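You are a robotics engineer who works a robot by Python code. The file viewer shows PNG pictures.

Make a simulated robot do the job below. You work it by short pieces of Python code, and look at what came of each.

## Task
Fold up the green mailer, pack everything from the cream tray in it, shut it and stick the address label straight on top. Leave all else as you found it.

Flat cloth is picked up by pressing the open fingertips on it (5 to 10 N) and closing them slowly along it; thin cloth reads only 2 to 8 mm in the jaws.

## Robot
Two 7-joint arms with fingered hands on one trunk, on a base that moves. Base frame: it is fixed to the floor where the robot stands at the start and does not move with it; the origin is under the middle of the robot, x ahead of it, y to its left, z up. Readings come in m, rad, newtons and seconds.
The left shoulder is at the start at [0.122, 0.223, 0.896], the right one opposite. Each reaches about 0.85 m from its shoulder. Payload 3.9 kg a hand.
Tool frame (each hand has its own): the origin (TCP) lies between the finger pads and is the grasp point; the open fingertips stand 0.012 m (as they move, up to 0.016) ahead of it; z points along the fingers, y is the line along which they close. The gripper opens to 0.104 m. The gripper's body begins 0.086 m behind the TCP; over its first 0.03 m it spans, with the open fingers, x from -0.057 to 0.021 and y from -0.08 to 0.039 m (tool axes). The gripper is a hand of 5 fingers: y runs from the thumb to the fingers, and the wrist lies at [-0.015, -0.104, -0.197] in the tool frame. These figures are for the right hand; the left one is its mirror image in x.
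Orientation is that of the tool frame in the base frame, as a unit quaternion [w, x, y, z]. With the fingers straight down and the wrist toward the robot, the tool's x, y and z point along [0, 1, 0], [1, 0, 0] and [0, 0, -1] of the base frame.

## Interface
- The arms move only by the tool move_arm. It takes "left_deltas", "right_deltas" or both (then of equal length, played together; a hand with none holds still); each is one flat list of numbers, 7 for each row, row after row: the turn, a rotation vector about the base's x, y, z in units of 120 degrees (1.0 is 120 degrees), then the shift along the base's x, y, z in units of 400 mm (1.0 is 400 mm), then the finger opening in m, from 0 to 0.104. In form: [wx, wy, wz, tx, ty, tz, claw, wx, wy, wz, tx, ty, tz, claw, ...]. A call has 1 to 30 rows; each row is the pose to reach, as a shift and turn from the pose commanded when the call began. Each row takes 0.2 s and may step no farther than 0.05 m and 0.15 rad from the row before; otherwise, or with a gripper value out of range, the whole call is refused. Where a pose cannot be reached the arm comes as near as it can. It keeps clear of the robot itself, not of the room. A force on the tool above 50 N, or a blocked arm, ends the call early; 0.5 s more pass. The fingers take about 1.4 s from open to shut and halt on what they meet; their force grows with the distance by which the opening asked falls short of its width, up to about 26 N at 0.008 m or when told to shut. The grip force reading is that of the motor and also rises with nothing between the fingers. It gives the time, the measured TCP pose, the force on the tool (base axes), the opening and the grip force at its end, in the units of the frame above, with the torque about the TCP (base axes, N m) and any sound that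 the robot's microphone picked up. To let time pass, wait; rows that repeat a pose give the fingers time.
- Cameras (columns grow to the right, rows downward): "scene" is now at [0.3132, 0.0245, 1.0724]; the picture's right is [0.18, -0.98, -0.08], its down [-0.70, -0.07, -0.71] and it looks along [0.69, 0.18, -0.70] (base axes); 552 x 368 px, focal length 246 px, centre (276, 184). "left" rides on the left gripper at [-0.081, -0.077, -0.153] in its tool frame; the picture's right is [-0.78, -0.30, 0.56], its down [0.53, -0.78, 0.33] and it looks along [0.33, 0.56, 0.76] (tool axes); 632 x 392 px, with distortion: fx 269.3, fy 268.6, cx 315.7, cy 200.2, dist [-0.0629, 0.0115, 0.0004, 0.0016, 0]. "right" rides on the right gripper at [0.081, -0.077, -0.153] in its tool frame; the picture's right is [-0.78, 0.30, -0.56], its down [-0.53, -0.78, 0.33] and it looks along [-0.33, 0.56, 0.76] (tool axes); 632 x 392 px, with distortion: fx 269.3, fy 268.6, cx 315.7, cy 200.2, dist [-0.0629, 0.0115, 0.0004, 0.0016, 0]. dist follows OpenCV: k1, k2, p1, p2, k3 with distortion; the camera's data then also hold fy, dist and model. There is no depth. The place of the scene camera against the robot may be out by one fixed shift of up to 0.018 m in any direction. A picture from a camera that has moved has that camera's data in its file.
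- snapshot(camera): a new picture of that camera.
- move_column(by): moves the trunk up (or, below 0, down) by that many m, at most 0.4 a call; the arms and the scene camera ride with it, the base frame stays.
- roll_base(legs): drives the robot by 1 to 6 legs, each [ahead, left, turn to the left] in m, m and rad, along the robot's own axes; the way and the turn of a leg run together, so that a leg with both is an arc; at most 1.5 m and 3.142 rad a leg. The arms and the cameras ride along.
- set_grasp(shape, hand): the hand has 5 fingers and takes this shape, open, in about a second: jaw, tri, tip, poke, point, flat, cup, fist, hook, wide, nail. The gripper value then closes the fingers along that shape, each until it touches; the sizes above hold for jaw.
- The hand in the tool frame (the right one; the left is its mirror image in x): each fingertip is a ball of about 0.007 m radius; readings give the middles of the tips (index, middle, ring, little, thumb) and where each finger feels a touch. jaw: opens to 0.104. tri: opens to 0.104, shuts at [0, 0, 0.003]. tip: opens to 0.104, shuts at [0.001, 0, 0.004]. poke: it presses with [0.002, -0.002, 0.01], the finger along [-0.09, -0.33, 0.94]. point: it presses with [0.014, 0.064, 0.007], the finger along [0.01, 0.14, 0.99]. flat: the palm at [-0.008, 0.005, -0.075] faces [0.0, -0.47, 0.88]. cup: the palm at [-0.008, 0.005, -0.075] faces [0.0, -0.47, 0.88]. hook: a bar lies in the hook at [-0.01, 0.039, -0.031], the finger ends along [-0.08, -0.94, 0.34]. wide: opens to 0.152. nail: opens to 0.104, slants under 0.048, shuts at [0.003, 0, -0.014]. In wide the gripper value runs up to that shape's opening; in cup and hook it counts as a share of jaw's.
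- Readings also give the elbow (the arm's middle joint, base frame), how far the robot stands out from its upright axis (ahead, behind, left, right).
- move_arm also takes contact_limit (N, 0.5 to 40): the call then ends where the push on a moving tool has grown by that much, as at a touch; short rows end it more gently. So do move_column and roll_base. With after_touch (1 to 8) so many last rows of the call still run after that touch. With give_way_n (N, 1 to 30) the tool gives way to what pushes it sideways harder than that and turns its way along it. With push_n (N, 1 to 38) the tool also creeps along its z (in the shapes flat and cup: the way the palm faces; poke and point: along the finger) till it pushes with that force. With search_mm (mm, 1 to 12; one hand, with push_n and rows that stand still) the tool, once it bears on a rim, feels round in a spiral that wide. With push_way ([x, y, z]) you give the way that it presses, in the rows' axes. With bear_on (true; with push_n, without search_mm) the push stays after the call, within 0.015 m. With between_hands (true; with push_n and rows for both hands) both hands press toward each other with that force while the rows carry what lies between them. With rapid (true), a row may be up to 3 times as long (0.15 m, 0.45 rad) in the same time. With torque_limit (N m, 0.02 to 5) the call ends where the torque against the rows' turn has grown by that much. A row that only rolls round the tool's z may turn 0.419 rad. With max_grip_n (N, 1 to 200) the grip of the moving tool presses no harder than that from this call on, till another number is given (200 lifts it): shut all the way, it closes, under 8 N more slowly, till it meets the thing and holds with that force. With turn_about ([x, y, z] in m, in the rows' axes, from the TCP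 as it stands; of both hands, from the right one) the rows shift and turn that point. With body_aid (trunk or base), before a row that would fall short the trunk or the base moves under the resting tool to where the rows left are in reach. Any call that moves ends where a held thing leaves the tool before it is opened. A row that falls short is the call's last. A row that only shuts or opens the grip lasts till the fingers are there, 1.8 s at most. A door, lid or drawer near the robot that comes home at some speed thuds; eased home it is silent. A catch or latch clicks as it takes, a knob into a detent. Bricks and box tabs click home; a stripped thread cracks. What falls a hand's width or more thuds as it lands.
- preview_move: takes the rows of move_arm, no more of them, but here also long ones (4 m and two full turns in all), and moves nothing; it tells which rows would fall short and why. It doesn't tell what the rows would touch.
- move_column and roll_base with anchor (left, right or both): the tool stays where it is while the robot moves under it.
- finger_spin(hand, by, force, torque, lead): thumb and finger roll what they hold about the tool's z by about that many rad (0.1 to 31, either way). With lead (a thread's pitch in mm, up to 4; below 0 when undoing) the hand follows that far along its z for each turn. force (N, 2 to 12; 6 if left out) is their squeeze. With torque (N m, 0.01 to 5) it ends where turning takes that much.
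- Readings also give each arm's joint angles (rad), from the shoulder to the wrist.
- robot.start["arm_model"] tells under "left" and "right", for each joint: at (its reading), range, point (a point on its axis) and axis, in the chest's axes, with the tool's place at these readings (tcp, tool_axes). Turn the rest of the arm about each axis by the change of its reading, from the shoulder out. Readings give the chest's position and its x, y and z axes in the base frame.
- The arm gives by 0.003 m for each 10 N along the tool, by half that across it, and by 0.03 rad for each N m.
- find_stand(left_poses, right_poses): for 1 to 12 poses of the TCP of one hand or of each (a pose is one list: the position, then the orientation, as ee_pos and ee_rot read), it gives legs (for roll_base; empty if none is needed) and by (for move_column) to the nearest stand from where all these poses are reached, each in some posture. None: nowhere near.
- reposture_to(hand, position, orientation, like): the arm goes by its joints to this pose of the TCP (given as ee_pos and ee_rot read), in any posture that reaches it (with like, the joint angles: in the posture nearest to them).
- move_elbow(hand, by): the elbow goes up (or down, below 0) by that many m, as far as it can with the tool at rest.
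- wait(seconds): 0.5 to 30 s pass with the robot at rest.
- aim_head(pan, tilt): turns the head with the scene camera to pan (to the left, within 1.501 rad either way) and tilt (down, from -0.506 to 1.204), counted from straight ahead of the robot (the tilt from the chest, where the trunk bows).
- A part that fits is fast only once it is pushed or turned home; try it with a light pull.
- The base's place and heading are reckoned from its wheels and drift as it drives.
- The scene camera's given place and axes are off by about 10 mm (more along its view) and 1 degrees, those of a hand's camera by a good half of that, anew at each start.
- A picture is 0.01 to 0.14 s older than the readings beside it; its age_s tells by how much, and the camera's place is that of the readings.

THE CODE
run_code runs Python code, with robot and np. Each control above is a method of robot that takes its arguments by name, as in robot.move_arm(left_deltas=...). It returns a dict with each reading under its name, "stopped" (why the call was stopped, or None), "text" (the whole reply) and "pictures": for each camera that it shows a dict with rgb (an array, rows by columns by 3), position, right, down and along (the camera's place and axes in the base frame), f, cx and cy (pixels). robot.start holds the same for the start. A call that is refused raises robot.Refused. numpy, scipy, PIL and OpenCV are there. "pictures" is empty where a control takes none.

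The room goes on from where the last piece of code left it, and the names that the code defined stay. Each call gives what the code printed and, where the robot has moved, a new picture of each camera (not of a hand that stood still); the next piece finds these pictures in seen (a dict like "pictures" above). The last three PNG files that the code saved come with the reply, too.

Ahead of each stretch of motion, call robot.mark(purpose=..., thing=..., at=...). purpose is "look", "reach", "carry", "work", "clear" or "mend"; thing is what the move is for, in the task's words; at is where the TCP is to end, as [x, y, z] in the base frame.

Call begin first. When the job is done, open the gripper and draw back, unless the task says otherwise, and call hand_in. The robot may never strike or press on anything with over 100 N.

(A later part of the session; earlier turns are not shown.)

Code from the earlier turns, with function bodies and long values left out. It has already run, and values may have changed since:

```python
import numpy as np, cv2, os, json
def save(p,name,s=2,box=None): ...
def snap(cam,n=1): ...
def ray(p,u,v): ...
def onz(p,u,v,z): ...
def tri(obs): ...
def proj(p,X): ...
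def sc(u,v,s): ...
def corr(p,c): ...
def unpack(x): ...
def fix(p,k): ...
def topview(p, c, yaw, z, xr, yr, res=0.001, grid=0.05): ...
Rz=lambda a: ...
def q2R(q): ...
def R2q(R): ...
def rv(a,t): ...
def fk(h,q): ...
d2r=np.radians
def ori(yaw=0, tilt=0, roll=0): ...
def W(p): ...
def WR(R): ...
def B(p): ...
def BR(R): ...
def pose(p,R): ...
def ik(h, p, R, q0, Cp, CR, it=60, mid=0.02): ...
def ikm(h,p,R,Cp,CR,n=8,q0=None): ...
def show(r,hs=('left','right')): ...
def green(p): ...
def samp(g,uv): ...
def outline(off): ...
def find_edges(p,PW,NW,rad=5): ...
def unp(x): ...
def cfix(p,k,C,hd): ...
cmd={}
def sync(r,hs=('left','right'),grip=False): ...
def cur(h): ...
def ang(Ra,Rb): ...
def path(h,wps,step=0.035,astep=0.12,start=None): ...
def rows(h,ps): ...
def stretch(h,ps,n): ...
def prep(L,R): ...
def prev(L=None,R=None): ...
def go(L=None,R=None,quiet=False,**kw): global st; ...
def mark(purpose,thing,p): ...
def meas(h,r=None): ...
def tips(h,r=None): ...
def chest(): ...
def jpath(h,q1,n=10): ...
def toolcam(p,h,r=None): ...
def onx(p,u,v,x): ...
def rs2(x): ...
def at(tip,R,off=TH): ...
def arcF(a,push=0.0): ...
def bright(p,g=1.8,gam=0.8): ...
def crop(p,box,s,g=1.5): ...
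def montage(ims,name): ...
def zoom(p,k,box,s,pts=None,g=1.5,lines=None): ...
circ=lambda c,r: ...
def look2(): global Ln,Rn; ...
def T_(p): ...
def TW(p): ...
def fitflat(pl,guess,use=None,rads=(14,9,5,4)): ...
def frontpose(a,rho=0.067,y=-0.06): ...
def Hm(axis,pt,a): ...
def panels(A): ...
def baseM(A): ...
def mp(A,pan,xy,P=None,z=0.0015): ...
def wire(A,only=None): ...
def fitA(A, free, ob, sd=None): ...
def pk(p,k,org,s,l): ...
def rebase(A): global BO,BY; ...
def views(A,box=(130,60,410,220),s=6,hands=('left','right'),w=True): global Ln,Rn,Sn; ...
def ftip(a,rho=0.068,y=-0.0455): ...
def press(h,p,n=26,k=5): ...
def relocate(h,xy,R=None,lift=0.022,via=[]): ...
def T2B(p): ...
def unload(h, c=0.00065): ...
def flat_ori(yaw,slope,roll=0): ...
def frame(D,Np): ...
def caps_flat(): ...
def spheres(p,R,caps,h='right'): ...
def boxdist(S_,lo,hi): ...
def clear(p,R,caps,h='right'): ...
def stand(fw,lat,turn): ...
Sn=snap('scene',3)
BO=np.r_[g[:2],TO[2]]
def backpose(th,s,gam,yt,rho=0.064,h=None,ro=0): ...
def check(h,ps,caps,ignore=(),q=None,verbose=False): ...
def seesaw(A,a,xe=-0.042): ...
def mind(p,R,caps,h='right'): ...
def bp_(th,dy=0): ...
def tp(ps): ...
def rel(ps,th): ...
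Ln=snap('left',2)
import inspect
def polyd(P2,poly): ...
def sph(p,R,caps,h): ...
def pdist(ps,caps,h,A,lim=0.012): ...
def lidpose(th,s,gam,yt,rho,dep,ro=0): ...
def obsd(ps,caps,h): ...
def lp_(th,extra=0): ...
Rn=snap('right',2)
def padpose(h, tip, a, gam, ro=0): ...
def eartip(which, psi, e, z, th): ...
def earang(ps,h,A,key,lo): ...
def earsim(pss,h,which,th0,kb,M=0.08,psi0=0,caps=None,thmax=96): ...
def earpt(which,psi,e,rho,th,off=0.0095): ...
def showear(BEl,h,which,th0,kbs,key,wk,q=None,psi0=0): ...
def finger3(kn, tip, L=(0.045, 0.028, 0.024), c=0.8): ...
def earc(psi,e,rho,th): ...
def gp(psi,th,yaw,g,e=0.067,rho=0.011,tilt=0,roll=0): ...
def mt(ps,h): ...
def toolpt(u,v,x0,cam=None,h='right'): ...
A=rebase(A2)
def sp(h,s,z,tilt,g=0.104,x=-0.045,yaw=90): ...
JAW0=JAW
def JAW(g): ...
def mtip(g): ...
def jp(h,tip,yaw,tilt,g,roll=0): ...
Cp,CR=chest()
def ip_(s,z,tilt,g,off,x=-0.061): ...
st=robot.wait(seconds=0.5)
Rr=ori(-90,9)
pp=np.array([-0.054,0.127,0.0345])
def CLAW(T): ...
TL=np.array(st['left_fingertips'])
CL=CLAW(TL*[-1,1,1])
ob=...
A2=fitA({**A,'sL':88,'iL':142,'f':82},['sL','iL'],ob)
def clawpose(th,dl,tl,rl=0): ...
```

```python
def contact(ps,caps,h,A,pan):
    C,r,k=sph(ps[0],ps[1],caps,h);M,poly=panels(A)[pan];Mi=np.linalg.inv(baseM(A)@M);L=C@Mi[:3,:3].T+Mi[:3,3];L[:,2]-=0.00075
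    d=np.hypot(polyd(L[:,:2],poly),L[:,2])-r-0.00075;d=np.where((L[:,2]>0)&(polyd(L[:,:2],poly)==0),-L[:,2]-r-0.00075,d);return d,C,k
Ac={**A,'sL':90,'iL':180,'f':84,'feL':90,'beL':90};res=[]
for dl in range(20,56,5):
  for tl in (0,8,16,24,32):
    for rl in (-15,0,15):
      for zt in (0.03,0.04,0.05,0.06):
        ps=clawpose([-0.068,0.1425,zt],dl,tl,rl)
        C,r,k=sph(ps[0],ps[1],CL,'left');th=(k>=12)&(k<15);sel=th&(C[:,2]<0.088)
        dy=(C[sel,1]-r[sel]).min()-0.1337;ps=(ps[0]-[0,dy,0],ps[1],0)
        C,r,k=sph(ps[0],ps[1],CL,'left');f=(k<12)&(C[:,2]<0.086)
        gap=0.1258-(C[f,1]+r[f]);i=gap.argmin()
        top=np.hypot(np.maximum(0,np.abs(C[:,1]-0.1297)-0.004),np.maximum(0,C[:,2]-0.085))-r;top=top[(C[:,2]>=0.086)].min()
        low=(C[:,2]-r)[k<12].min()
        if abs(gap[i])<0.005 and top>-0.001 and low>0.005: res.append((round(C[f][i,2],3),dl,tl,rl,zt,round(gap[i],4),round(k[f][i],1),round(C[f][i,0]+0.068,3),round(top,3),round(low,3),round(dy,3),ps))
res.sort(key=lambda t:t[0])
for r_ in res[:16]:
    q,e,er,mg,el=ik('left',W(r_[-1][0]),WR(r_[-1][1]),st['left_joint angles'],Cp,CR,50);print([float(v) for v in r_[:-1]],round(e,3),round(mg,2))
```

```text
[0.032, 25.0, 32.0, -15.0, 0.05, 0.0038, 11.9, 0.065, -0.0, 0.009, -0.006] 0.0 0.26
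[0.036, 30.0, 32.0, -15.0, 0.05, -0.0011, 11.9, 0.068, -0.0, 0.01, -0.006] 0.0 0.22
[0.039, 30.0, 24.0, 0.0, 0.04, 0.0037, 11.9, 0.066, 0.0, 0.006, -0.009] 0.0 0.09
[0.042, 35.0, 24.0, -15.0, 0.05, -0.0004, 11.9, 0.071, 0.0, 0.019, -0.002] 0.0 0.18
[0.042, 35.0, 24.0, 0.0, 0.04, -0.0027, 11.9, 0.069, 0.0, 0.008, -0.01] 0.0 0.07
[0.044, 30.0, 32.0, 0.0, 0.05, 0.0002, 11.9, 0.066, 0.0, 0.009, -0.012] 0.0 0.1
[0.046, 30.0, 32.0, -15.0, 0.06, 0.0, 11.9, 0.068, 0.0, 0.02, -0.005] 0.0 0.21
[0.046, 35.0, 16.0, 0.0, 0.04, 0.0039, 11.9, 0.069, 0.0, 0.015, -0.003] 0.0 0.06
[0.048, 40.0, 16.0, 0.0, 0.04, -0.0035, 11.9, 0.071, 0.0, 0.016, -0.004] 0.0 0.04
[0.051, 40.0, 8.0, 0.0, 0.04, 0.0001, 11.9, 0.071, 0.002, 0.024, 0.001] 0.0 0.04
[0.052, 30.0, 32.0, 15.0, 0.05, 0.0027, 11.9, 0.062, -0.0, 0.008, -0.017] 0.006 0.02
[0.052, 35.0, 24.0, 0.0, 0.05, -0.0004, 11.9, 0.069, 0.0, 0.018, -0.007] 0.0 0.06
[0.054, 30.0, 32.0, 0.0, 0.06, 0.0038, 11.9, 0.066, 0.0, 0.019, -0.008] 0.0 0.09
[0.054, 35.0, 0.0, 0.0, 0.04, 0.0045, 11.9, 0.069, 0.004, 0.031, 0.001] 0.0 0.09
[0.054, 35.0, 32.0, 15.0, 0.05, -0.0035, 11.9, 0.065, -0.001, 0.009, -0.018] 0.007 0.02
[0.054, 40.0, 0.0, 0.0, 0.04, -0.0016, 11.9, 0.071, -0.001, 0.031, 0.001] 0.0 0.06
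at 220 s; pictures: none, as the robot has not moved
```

```python
sync(st,['left'])
def mp_(x,s,z,tilt): 
    R=ori(-90,tilt);return at([x,0.133+s,z],R,TL[1]),R,0.0
W4=[(-0.040,-0.045,0.031,4),(-0.034,-0.035,0.026,-3),(-0.028,-0.025,0.023,-9),(-0.024,-0.0145,0.022,-14),(-0.023,-0.010,0.022,-15)]
s4=path('left',[mp_(*v) for v in W4],step=0.012)
for ps,kk in zip([mp_(*v) for v in W4],(148,158,168,180,180)): print(ps[0].round(3),pdist(ps,CL,'left',{**A,'sL':89,'iL':kk,'f':83,'feL':90,'beL':90},0.008))
check('left',s4,CL)
mark('work','green mailer',s4[-1][0])
go(L=s4,contact_limit=8)
show(st,['right']);print(np.array(st['left_fingertips']));print(tips('left').round(3))
views({**A,'sL':90,'iL':180,'f':83},box=(100,100,380,320),s=4,hands=('left','right'))
```

```text
[-0.051  0.135  0.032] {'iL': (-3.9, 5.9, '-')}
[-0.045  0.145  0.032] {'iL': (-3.3, 5.9, '-')}
[-0.039  0.154  0.034] {'feL': (6.7, 0.2, '+'), 'iL': (-2.3, 5.9, '-')}
[-0.035  0.163  0.037] {'feL': (2.6, 0.2, '+'), 'beL': (2.3, 11.9, '+'), 'sL': (6.0, 11.9, '+'), 'iL': (-1.0, 11.9, '-')}
[-0.034  0.167  0.038] {'feL': (-0.5, 5.9, '+'), 'beL': (-1.9, 11.9, '+'), 'sL': (1.8, 11.9, '+'), 'iL': (-5.2, 11.9, '-')}
left 6 rows; joint margin 0.35 unreached [] near {'table': (0.015, 5, 4)}
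t 221.5 stopped stopped in row 2 (left hand): the held thing left the tool; the commanded pose is now the measured one
left B [-0.0522  0.1305  0.0312] F [ 0.5 -0.6  0.4] M [-0.01, 0.0, 0.01] w 0.0531 gf 4.9 wide q [0.302, 0.962, -0.438, 2.166, 1.557, -1.258, -0.864] el [-0.27  0.44  0.16]
  >> left_touch: [[-0.0065, 0.0373, 0.0074], [0.0101, 0.037, 0.0072], -, -, -]
  >> right_still pressing with: 28
  >> right_touch: [[0.0069, 0.0013, 0.0087], [-0.0107, -0.0023, 0.0015], -, -, [0.0041, -0.0104, 0.0071]]
  >> left joints allow a turn about the tool's z of: [3.142, -1.047]
  >> stopped in row 2 (left hand): the held thing left the tool; the commanded pose is now the measured one
t 221.5 stopped stopped in row 2 (left hand): the held thing left the tool; the commanded pose is now the measured one
right B [ 0.0199 -0.1121  0.0123] F [-2.9 -4.3 29. ] M [-0.26, 0.16, -0.03] w 0.0007 gf 10.1 jaw q [0.62, 0.602, -0.75, 1.99, 1.147, -1.33, -0.482] el [-0.17 -0.44  0.12]
  >> left_touch: [[-0.0065, 0.0373, 0.0074], [0.0101, 0.037, 0.0072], -, -, -]
  >> right_still pressing with: 28
  >> right_touch: [[0.0069, 0.0013, 0.0087], [-0.0107, -0.0023, 0.0015], -, -, [0.0041, -0.0104, 0.0071]]
  >> left joints allow a turn about the tool's z of: [3.142, -1.047]
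  >> stopped in row 2 (left hand): the held thing left the tool; the commanded pose is now the measured one
[[-0.0058  0.0432  0.0046]
 [ 0.0108  0.0417  0.004 ]
 [ 0.0279  0.041   0.0003]
 [ 0.042   0.0422 -0.0124]
 [-0.0013 -0.0169  0.0027]]
[[-0.058  0.087  0.032]
 [-0.041  0.089  0.032]
 [-0.024  0.09   0.036]
 [-0.01   0.09   0.049]
 [-0.054  0.147  0.027]]
at 224 s; pictures: scene, left, a.png, b.png, c.png
```

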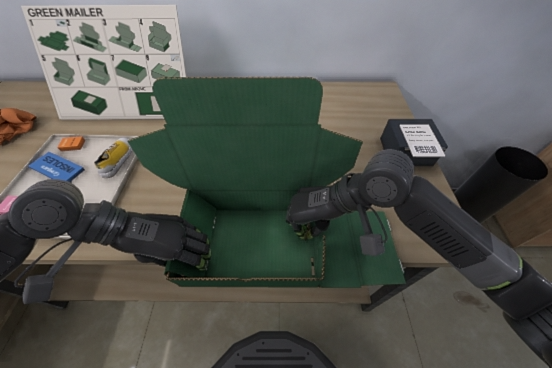

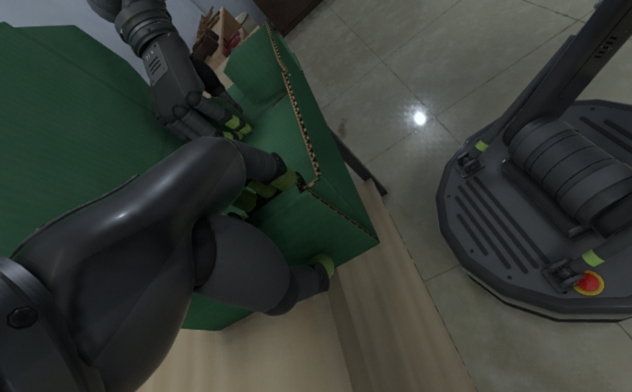

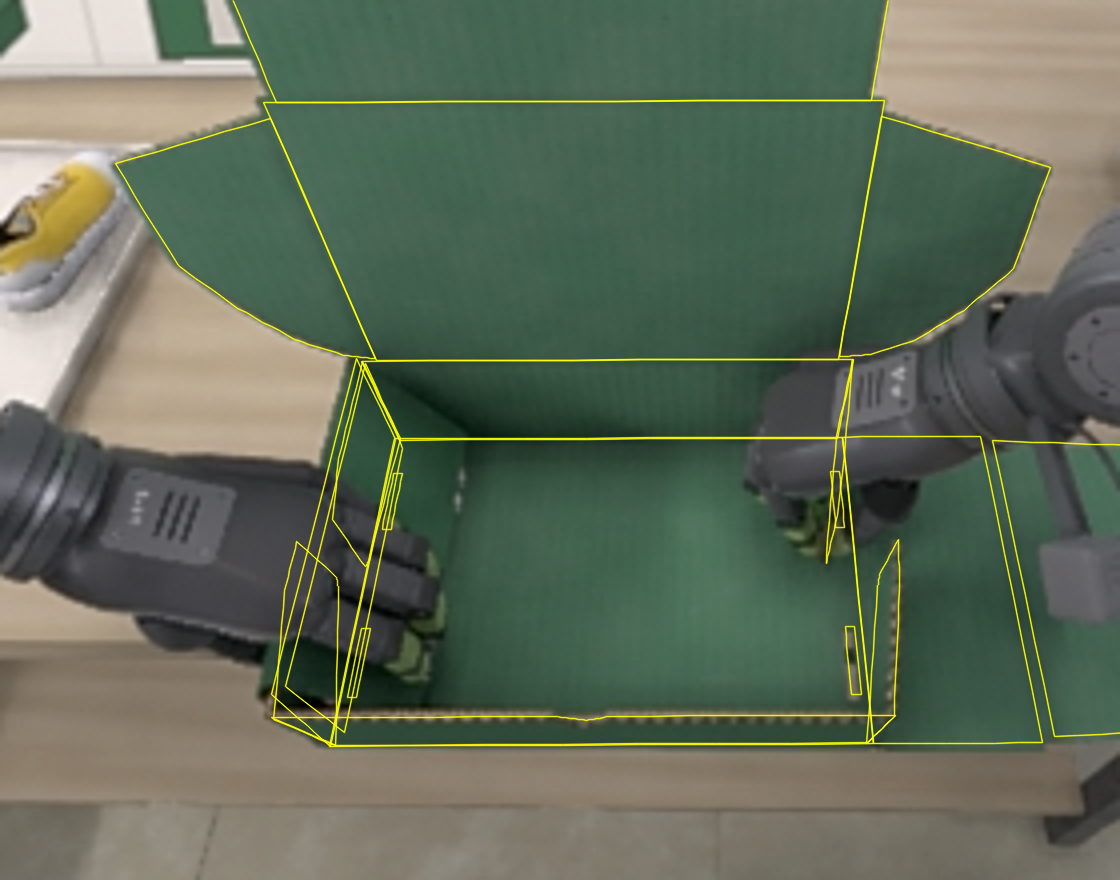

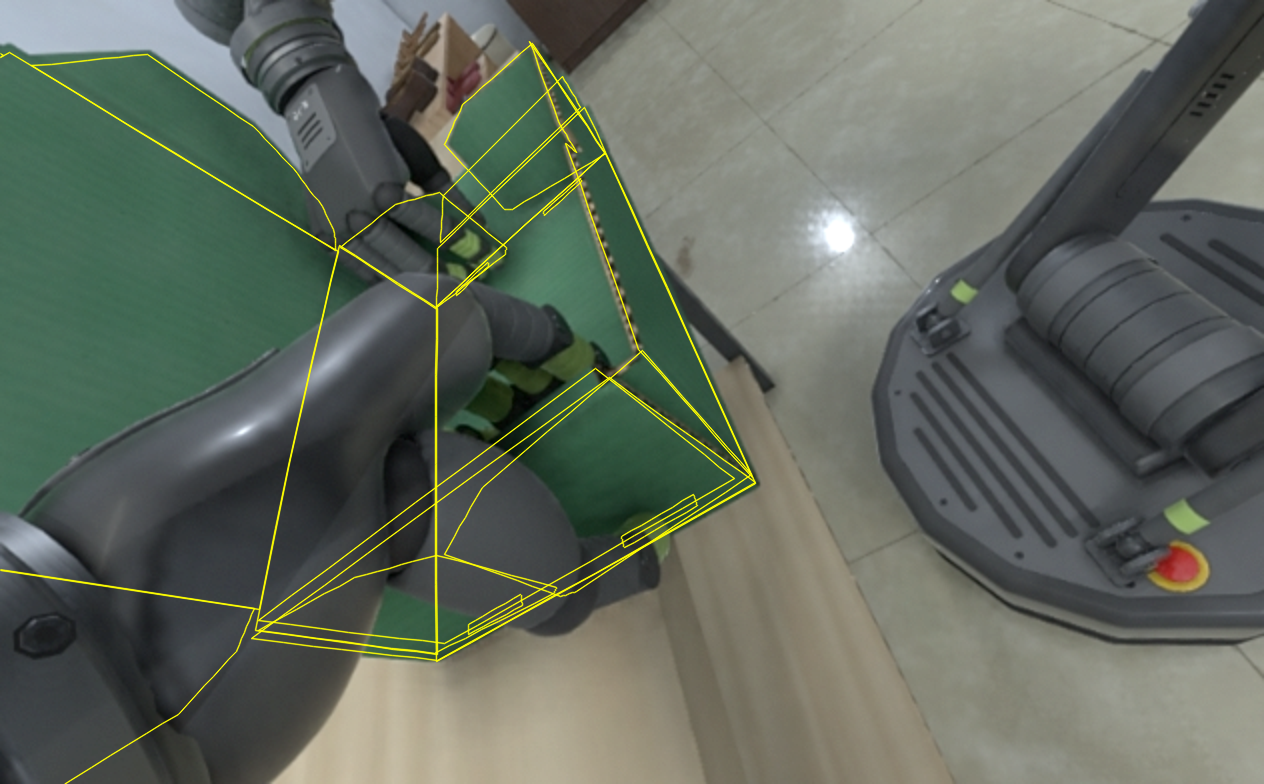

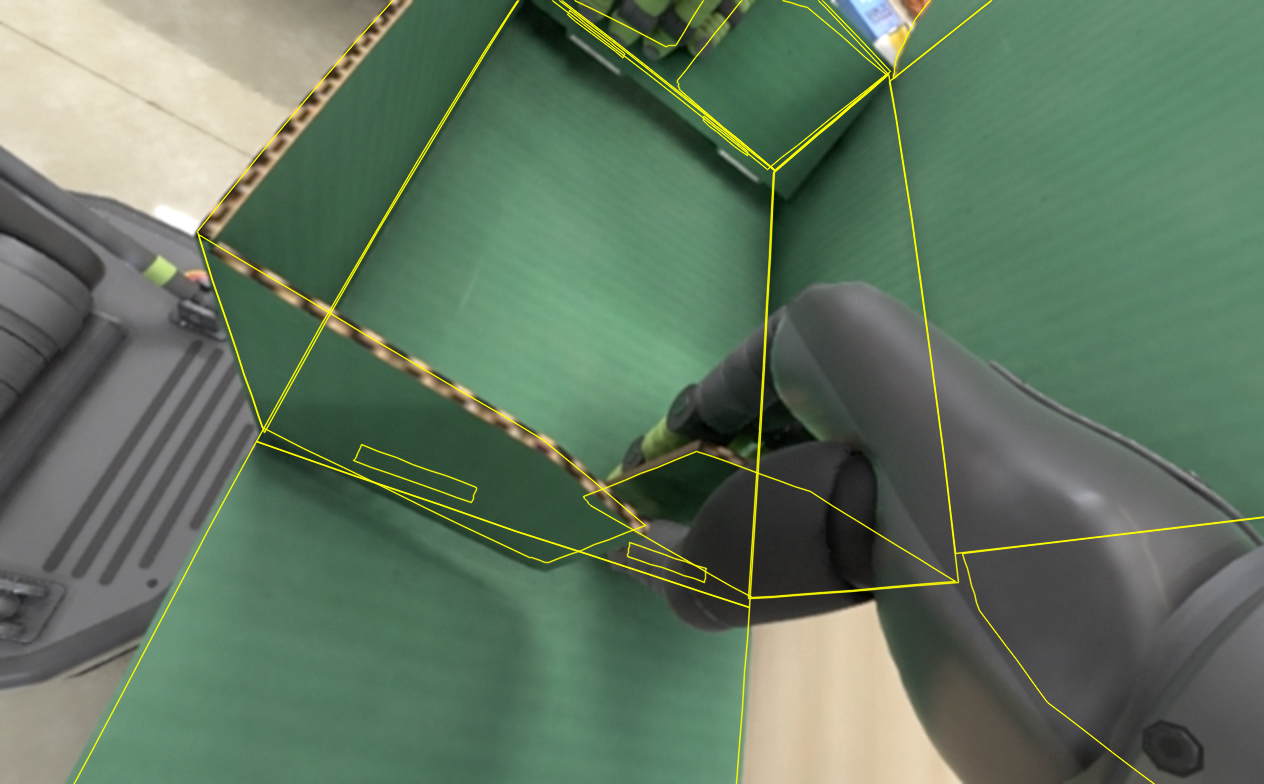

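```python
sync(st,['left']);gg=0.058;cmd['left'][2]=0.053
W4=[(-0.039,-0.040,0.030,5),(-0.034,-0.033,0.026,-1),(-0.028,-0.024,0.023,-7),(-0.024,-0.0145,0.022,-12),(-0.023,-0.010,0.022,-13)]
w4=[sp('left',s,z,t,gg,x) for x,s,z,t in W4]
s4=path('left',w4,step=0.012)
for ps,kk in zip(w4,(150,158,168,180,180)): print(ps[0].round(3),pdist(ps,JAW(gg),'left',{**A,'sL':89,'iL':kk,'f':83,'feL':90,'beL':90},0.008))
mark('work','green mailer',s4[-1][0])
go(L=s4,contact_limit=8)
show(st,['right']);print(np.array(st['left_fingertips']));print(tips('left').round(3))
views({**A,'sL':90,'iL':180,'f':83},box=(100,100,380,320),s=4,hands=('left','right'))
```

```text
[-0.05   0.129  0.031] {'iL': (-6.3, 2.9, '-')}
[-0.045  0.136  0.031] {'iL': (-5.1, 2.9, '-')}
[-0.039  0.144  0.031] {'iL': (-3.3, 2.9, '-')}
[-0.035  0.153  0.033] {'feL': (4.0, 2.9, '+'), 'sL': (7.4, 2.9, '+'), 'iL': (0.4, 2.9, '-')}
[-0.034  0.157  0.034] {'feL': (-0.5, 5.9, '+'), 'beL': (4.2, 11.9, '+'), 'sL': (2.9, 5.9, '+'), 'iL': (-4.1, 5.9, '-')}
t 226.5 stopped None
left B [-0.0355  0.154   0.0336] F [-0.  -8.3 -0.3] M [-0.06, -0.06, -0.08] w 0.0606 gf 0.1 wide q [0.565, 0.888, -0.627, 2.18, 1.319, -1.546, -0.639] el [-0.21  0.43  0.17]
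  >> left_touch: [[-0.0059, 0.0332, 0.0067], [0.012, 0.0343, 0.0058], [0.0282, 0.0329, 0.0025], -, -]
  >> right_still pressing with: 28
  >> right_touch: [[0.0065, 0.0025, 0.0091], [-0.0107, -0.0021, 0.003], -, -, [0.0043, -0.0087, 0.0071]]
  >> left joints allow a turn about the tool's z of: [3.142, -1.047]
t 226.5 stopped None
right B [ 0.022  -0.1117  0.0119] F [-0.8 -0.4 27. ] M [-0.14, 0.16, -0.08] w 0.0001 gf 10.1 jaw q [0.618, 0.602, -0.749, 1.991, 1.148, -1.325, -0.482] el [-0.17 -0.44  0.12]
  >> left_touch: [[-0.0059, 0.0332, 0.0067], [0.012, 0.0343, 0.0058], [0.0282, 0.0329, 0.0025], -, -]
  >> right_still pressing with: 28
  >> right_touch: [[0.0065, 0.0025, 0.0091], [-0.0107, -0.0021, 0.003], -, -, [0.0043, -0.0087, 0.0071]]
  >> left joints allow a turn about the tool's z of: [3.142, -1.047]
[[-0.0064  0.0382  0.0038]
 [ 0.0113  0.0394  0.0037]
 [ 0.0274  0.0385  0.    ]
 [ 0.0423  0.0362 -0.01  ]
 [ 0.     -0.0371  0.0024]]
[[-0.042  0.118  0.021]
 [-0.024  0.116  0.021]
 [-0.008  0.116  0.025]
 [ 0.007  0.116  0.035]
 [-0.035  0.191  0.04 ]]
at 227 s; pictures: scene, left, a.png, b.png, c.png
```

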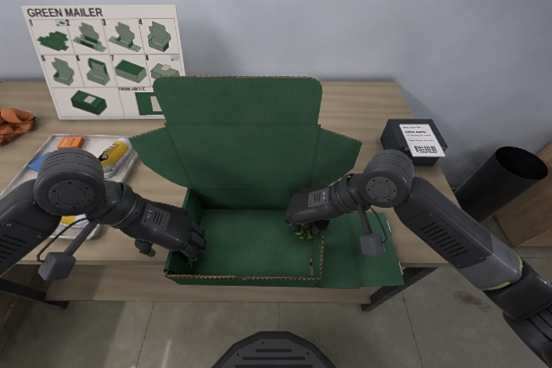

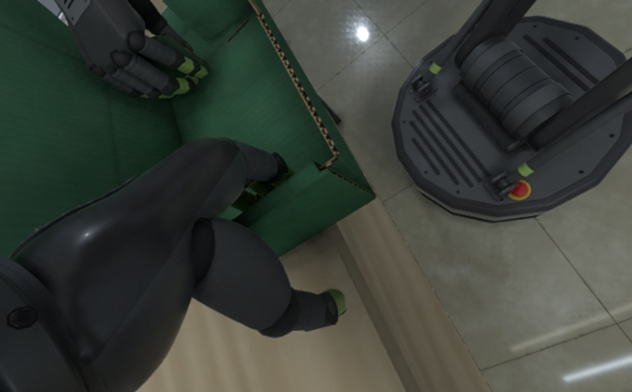

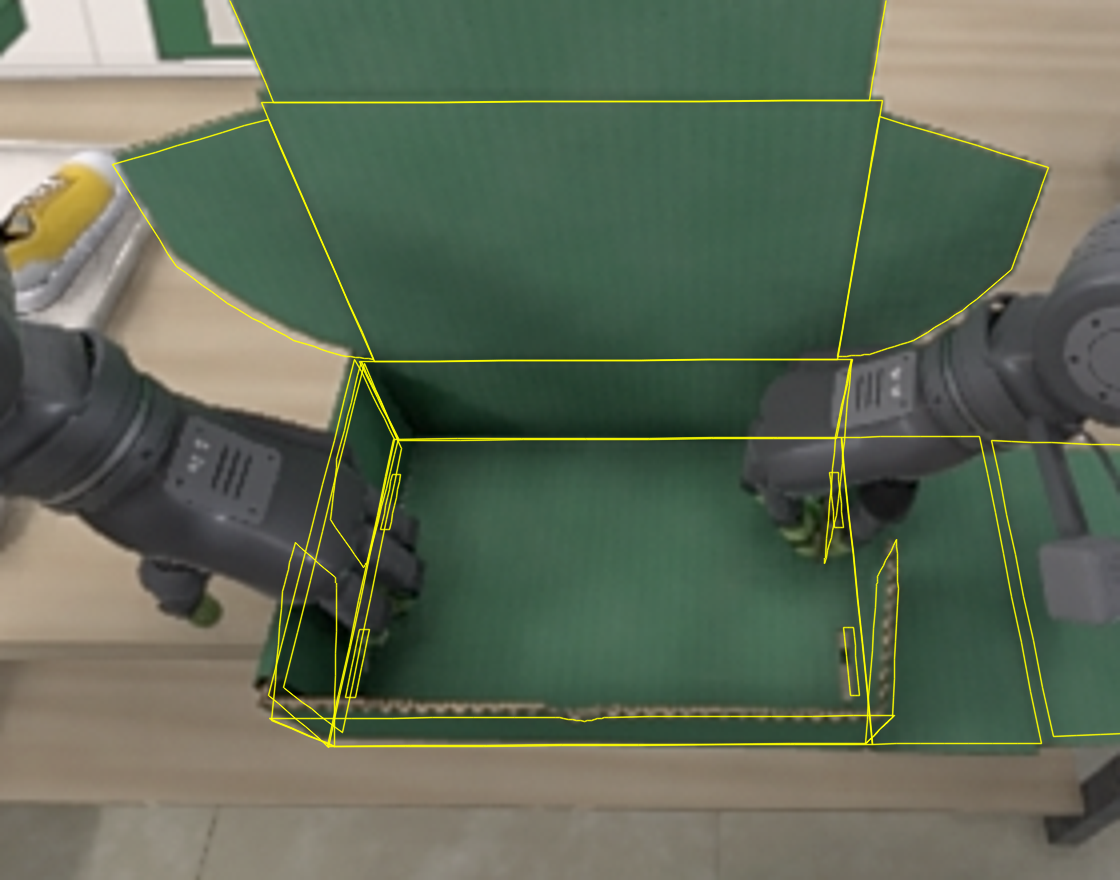

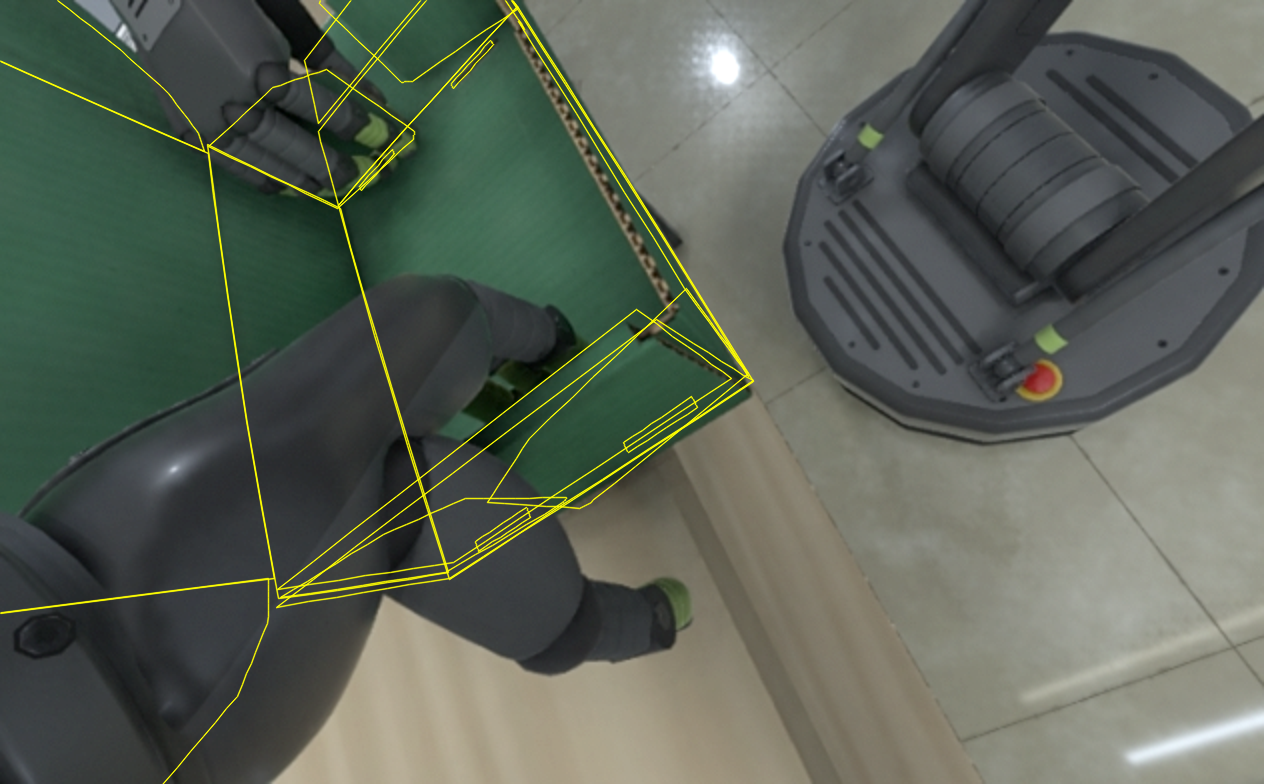

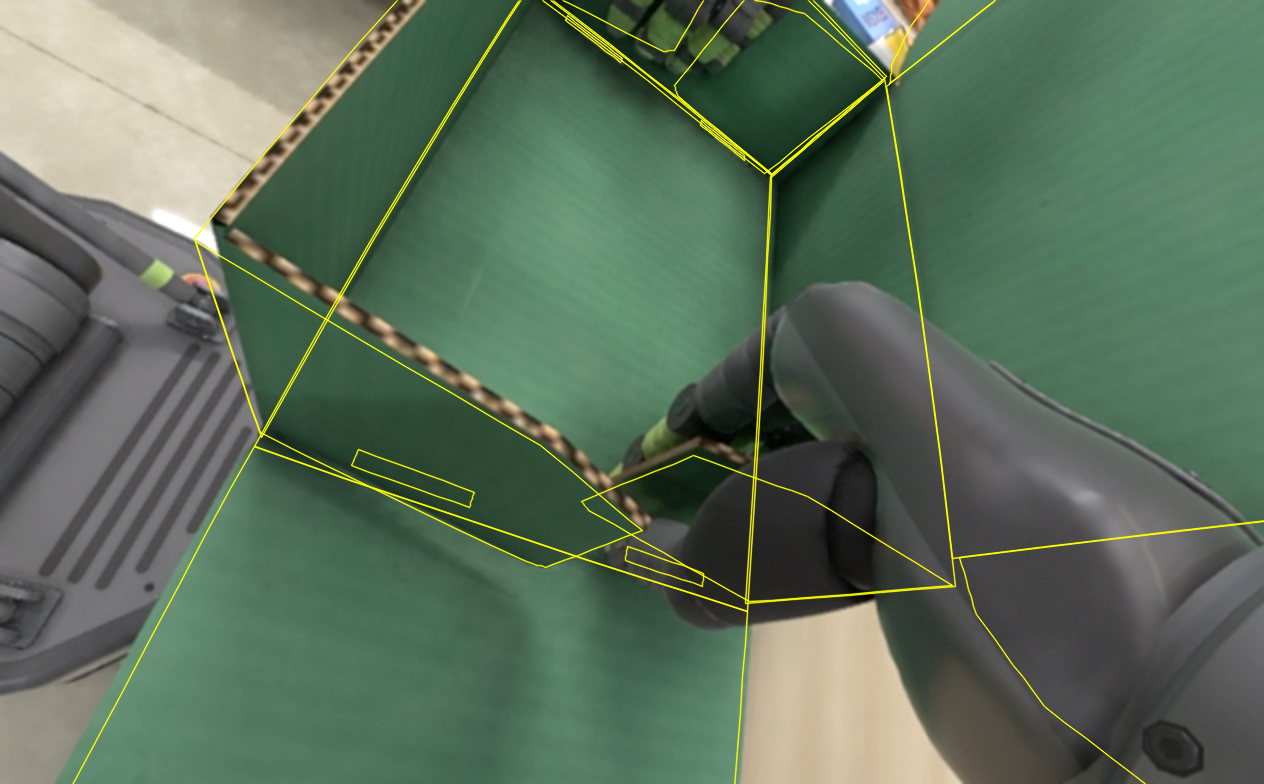

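```python
print(st['text'])
Rn=snap('right',5);Ln=snap('left',5);Sn=snap('scene',5)
zoom(Rn,'right',(250,0,470,120),6,None,2.2).save('a.png')
zoom(Ln,'left',(230,120,400,260),7,None,2.0).save('b.png')
zoom(Sn,'scene',(150,180,230,295),9,None,2.0).save('c.png')
```

```text
time: 226.5
left_ee_pos: [0.3225, 0.2952, 0.8158]
left_ee_rot: [-0.111, 0.975, 0.189, -0.023]
left_contact_force: [3.1, -7.7, -0.3]
left_moment: [-0.06, -0.06, -0.08]
left_grip_width: 0.0606
left_grasp_force: 0.1
left_shape: wide
left_fingertips: [[-0.0064, 0.0382, 0.0038], [0.0113, 0.0394, 0.0037], [0.0274, 0.0385, 0.0], [0.0423, 0.0362, -0.01], [0.0, -0.0371, 0.0024]]
left_touch: [[-0.0059, 0.0332, 0.0067], [0.012, 0.0343, 0.0058], [0.0282, 0.0329, 0.0025], -, -]
left_joint angles: [0.565, 0.888, -0.627, 2.18, 1.319, -1.546, -0.639]
left_elbow: [0.0528, 0.483, 0.9494]
right_ee_pos: [0.4755, 0.0705, 0.7941]
right_ee_rot: [0.003, -0.11, 0.994, 0.006]
right_contact_force: [-0.6, -0.7, 27.0]
right_still pressing with: 28
right_moment: [-0.14, 0.16, -0.08]
right_grip_width: 0.0001
right_grasp_force: 10.1
right_shape: jaw
right_fingertips: [[0.0046, 0.0033, 0.0047], [-0.0118, 0.0038, 0.0032], [-0.0274, 0.0042, -0.0002], [-0.0419, 0.0079, -0.0129], [0.0023, -0.0096, 0.0023]]
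right_touch: [[0.0065, 0.0025, 0.0091], [-0.0107, -0.0021, 0.003], -, -, [0.0043, -0.0087, 0.0071]]
right_joint angles: [0.618, 0.602, -0.749, 1.991, 1.148, -1.325, -0.482]
right_elbow: [0.4178, -0.3056, 0.9017]
left joints allow a turn about the tool's z of: [3.142, -1.047]
trunk travel left (down, up): [-0.25, 0.141]
robot x, y, heading: [0.0961, -0.0079, 0.39]
stands out: [0.445, 0.395, 0.548, 0.475]
chest position: [0.086, -0.0137, 1.1348]
chest axes: [[0.923, 0.3781, -0.0713], [-0.379, 0.9254, 0.0005], [0.0662, 0.0266, 0.9975]]
head pan, tilt: [0.0, 0.848]
at 227 s; pictures: a.png, b.png, c.png
```

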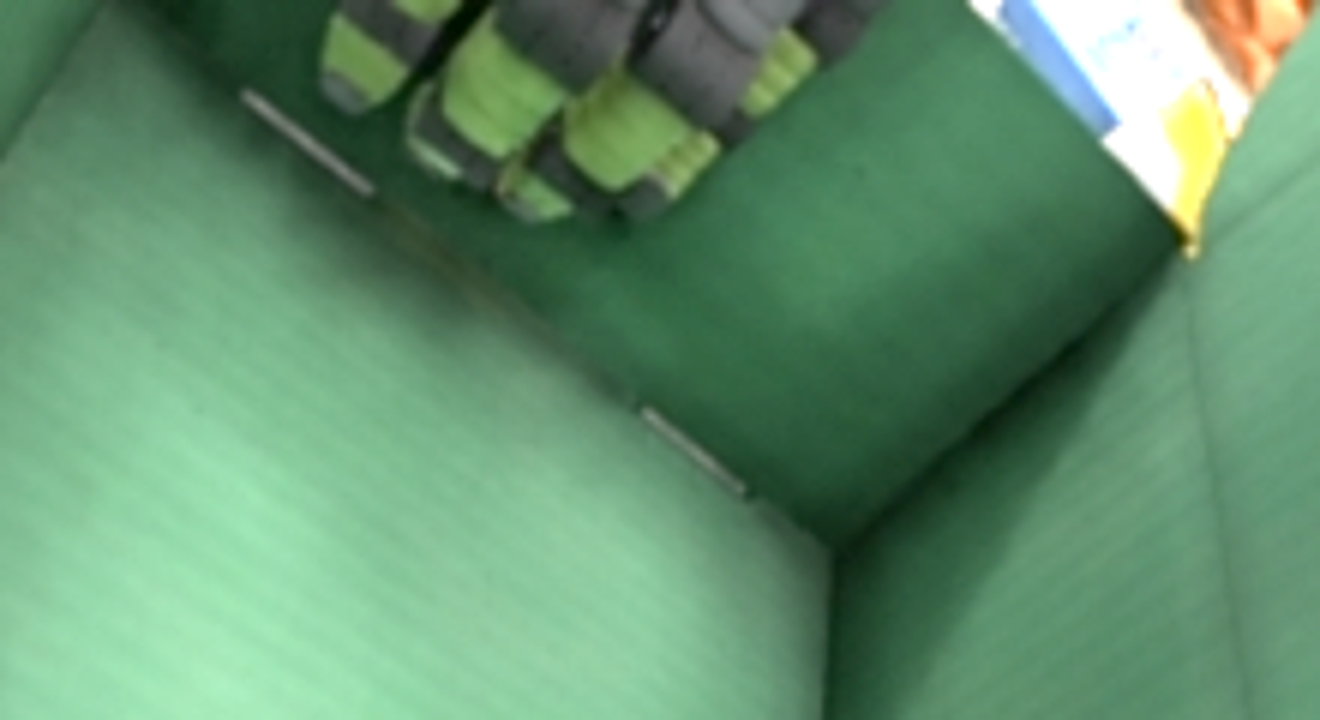

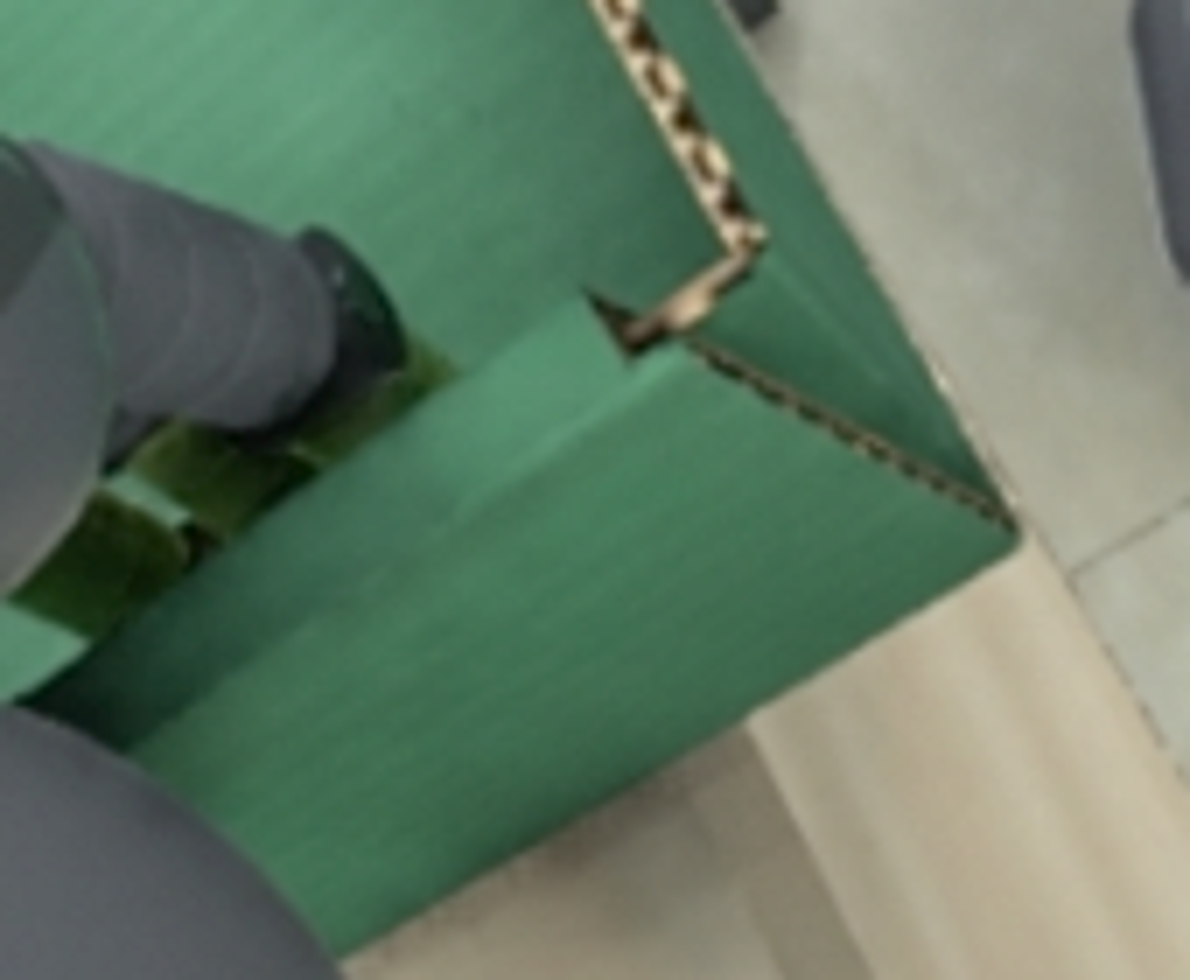

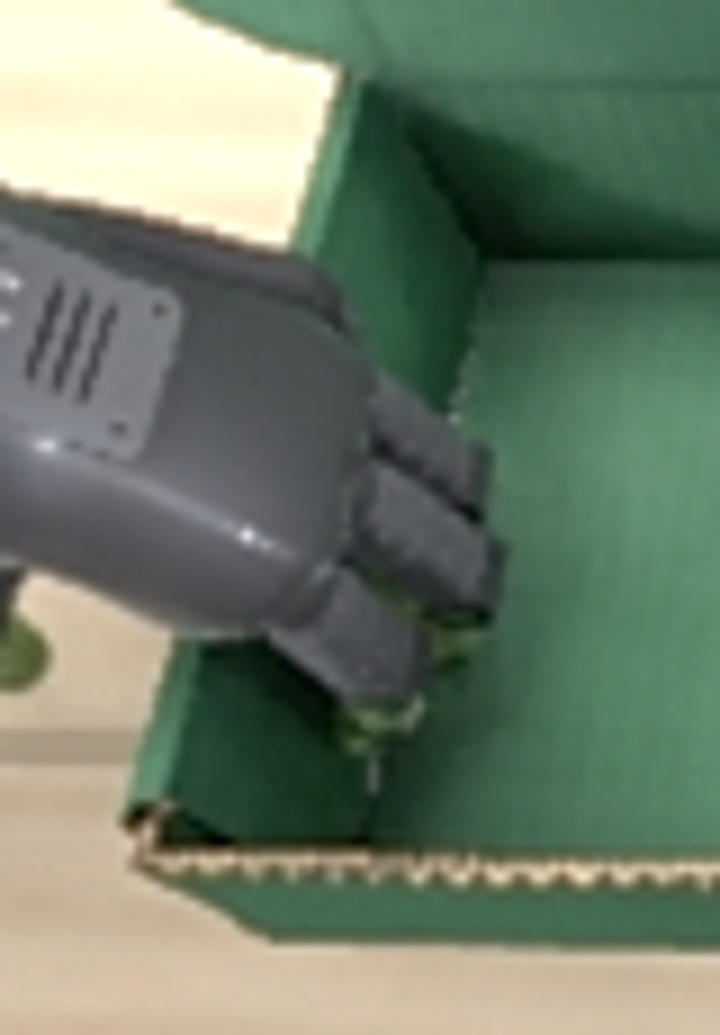

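```python
zoom(Sn,'scene',(150,150,420,300),5,None,1.6).save('a.png')
zoom(Rn,'right',(0,0,632,392),2,None,1.6).save('b.png')
zoom(Ln,'left',(0,0,632,392),2,None,1.6).save('c.png')
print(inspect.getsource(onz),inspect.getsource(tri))
```

```text
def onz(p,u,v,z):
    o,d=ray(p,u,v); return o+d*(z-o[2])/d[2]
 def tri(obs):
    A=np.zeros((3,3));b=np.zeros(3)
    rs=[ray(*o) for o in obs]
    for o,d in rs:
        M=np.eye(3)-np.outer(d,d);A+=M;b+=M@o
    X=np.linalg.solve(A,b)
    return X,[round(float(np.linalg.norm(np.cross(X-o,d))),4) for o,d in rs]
at 227 s; pictures: a.png, b.png, c.png
```

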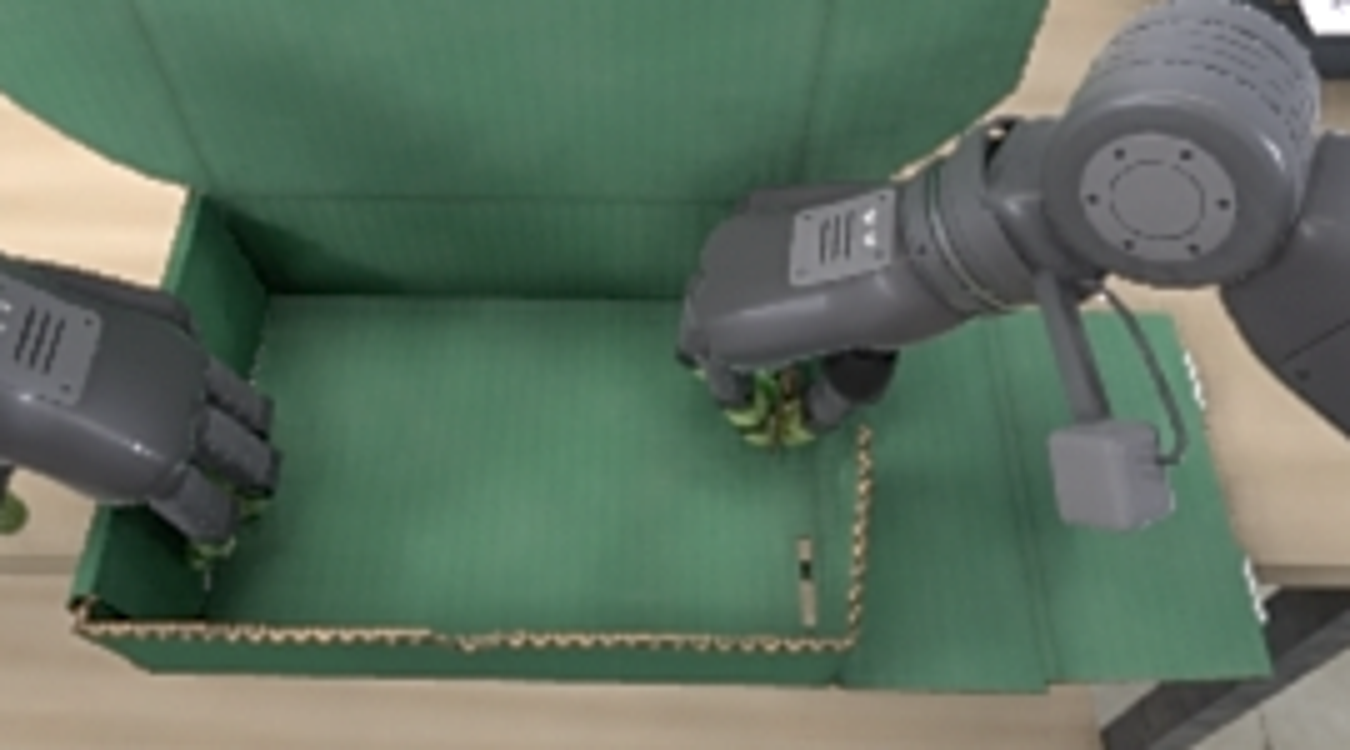

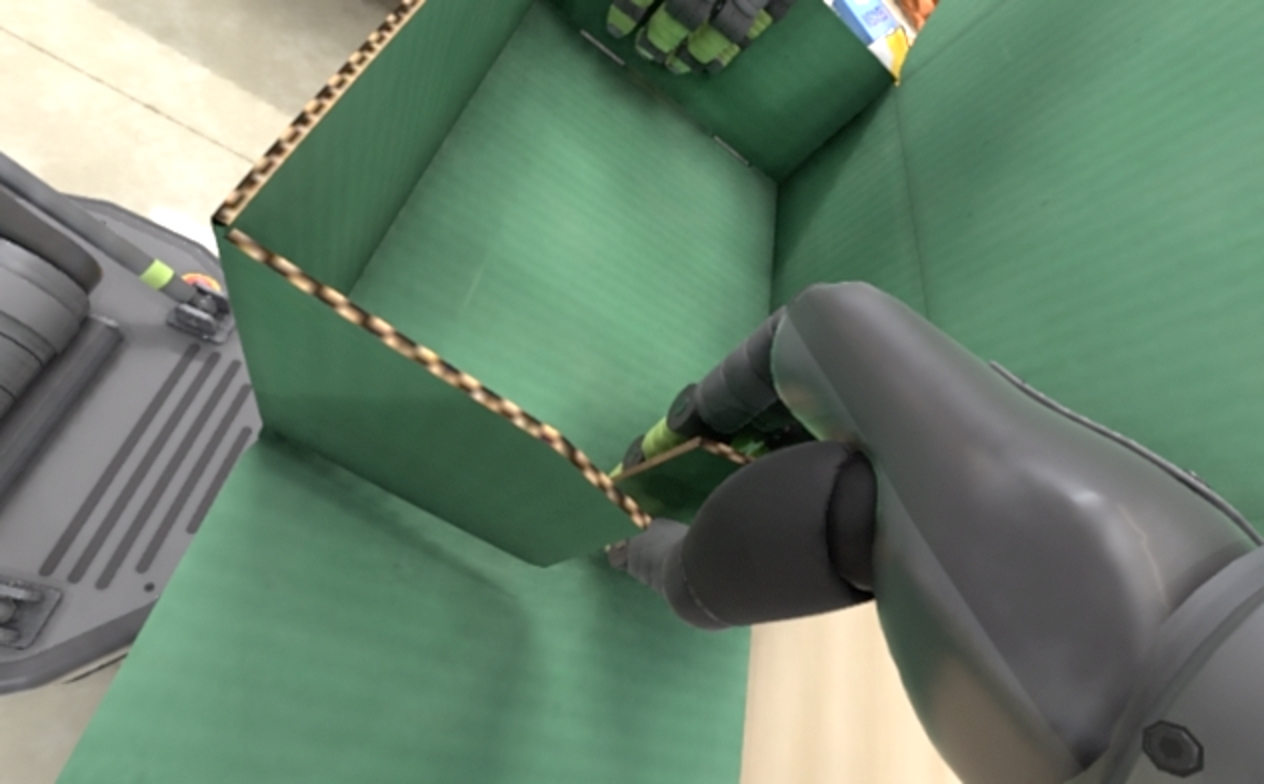

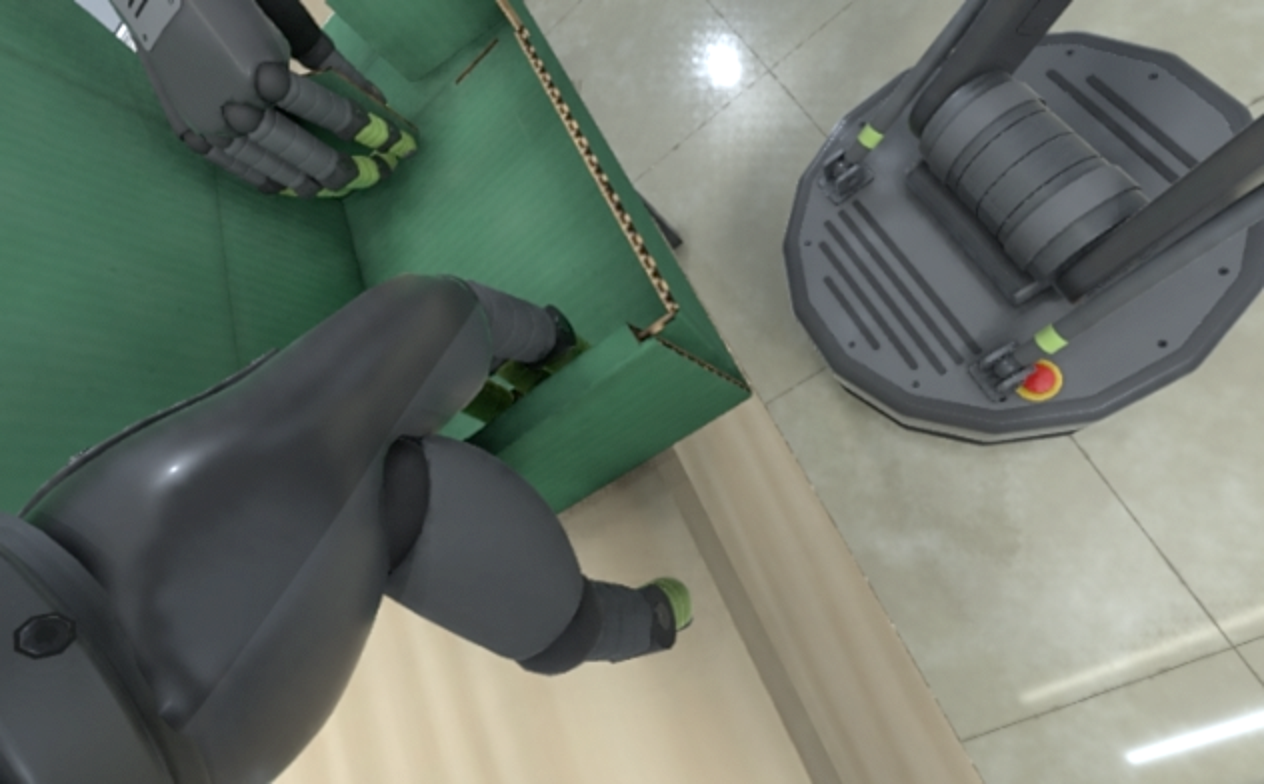

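```python
ob=pk(Sn,'scene',(150,150),5,[(1172,318,'iR',(0.0805,-0.304)),(1270,676,'iR',(-0.0805,-0.304)),(1047,692,'sR',(-0.087,-0.2155)),(838,688,'base',(-0.087,-0.133)),(150,672,'base',(-0.087,0.133)),(850,645,'f',(-0.1695,-0.13)),(82,626,'f',(-0.1695,0.13)),(72,604,'sL',(-0.087,0.2155)),(192,192,'sL',(0.087,0.2155))])+pk(Rn,'right',(0,0),2,[(218,222,'f',(-0.1695,-0.13)),(257,442,'base',(-0.087,-0.133)),(897,84,'b',(0.169,0.13))])+pk(Ln,'left',(0,0),2,[(750,396,'base',(-0.087,0.133)),(676,312,'f',(-0.1695,0.13)),(656,336,'sL',(-0.087,0.2155))])
A2=fitA({**A,'sL':88,'iL':172,'f':84},['x','y','yaw','f','sL','b'],ob)
A=rebase(A2)
c=fix(Rn,'right');zt=BO[2]
for u,v in ((245,95),(372,190),(645,412),(745,490),(835,550),(520,315)):
    print([B(onz(c,250+u/6,v/6,zt+z)).round(4).tolist() for z in (0.0015,0.004)])
cl=fix(Ln,'left')
for u,v in ((587,290),(628,352),(683,340),(745,245)):
    print([B(onz(cl,230+u/7,120+v/7,zt+z)).round(4).tolist() for z in (0.083,0.087)])
print(tips('left').round(4),tips('right').round(4))
```

```text
{'x': 0.001, 'y': 0.002, 'yaw': -0.8328, 'f': 84.3508, 'sL': 89.7739, 'b': 87.3558} res [-1.5 -1.  -0.6 -1.2 -0.5 -1.4 -1.1 -1.1  0.6  0.8  1.4 -0.7 -0.3  1.5  1.2  1.2  0.1  0.2 -0.7  1.2 -0.3 -4.2 -1.8  1.6  0.7 -1.4 -0.9 -0.4 -1.5
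  1.3]
box in table frame [-0.1845 -0.0031  0.    ] -0.11
[[-0.0565, 0.1223, 0.0015], [-0.0567, 0.1177, 0.004]]
[[-0.0294, 0.1237, 0.0015], [-0.03, 0.119, 0.004]]
[[0.0369, 0.1225, 0.0015], [0.0353, 0.1179, 0.004]]
[[0.0641, 0.1235, 0.0015], [0.062, 0.1188, 0.004]]
[[0.0901, 0.128, 0.0015], [0.0876, 0.1232, 0.004]]
[[0.0055, 0.1215, 0.0015], [0.0043, 0.1169, 0.004]]
[[-0.083, 0.1249, 0.083], [-0.0843, 0.1272, 0.087]]
[[-0.0836, 0.1308, 0.083], [-0.0849, 0.133, 0.087]]
[[-0.0875, 0.1326, 0.083], [-0.0886, 0.1346, 0.087]]
[[-0.0945, 0.1294, 0.083], [-0.0954, 0.1316, 0.087]]
[[-0.0447  0.115   0.0213]
 [-0.0269  0.114   0.0211]
 [-0.0108  0.1143  0.0248]
 [ 0.0041  0.1145  0.035 ]
 [-0.0392  0.1881  0.0396]] [[ 0.0186 -0.1094  0.0072]
 [ 0.0349 -0.1114  0.0088]
 [ 0.0503 -0.1134  0.0123]
 [ 0.0651 -0.112   0.0252]
 [ 0.0189 -0.1225  0.0095]]
at 227 s; pictures: none, as the robot has not moved
```

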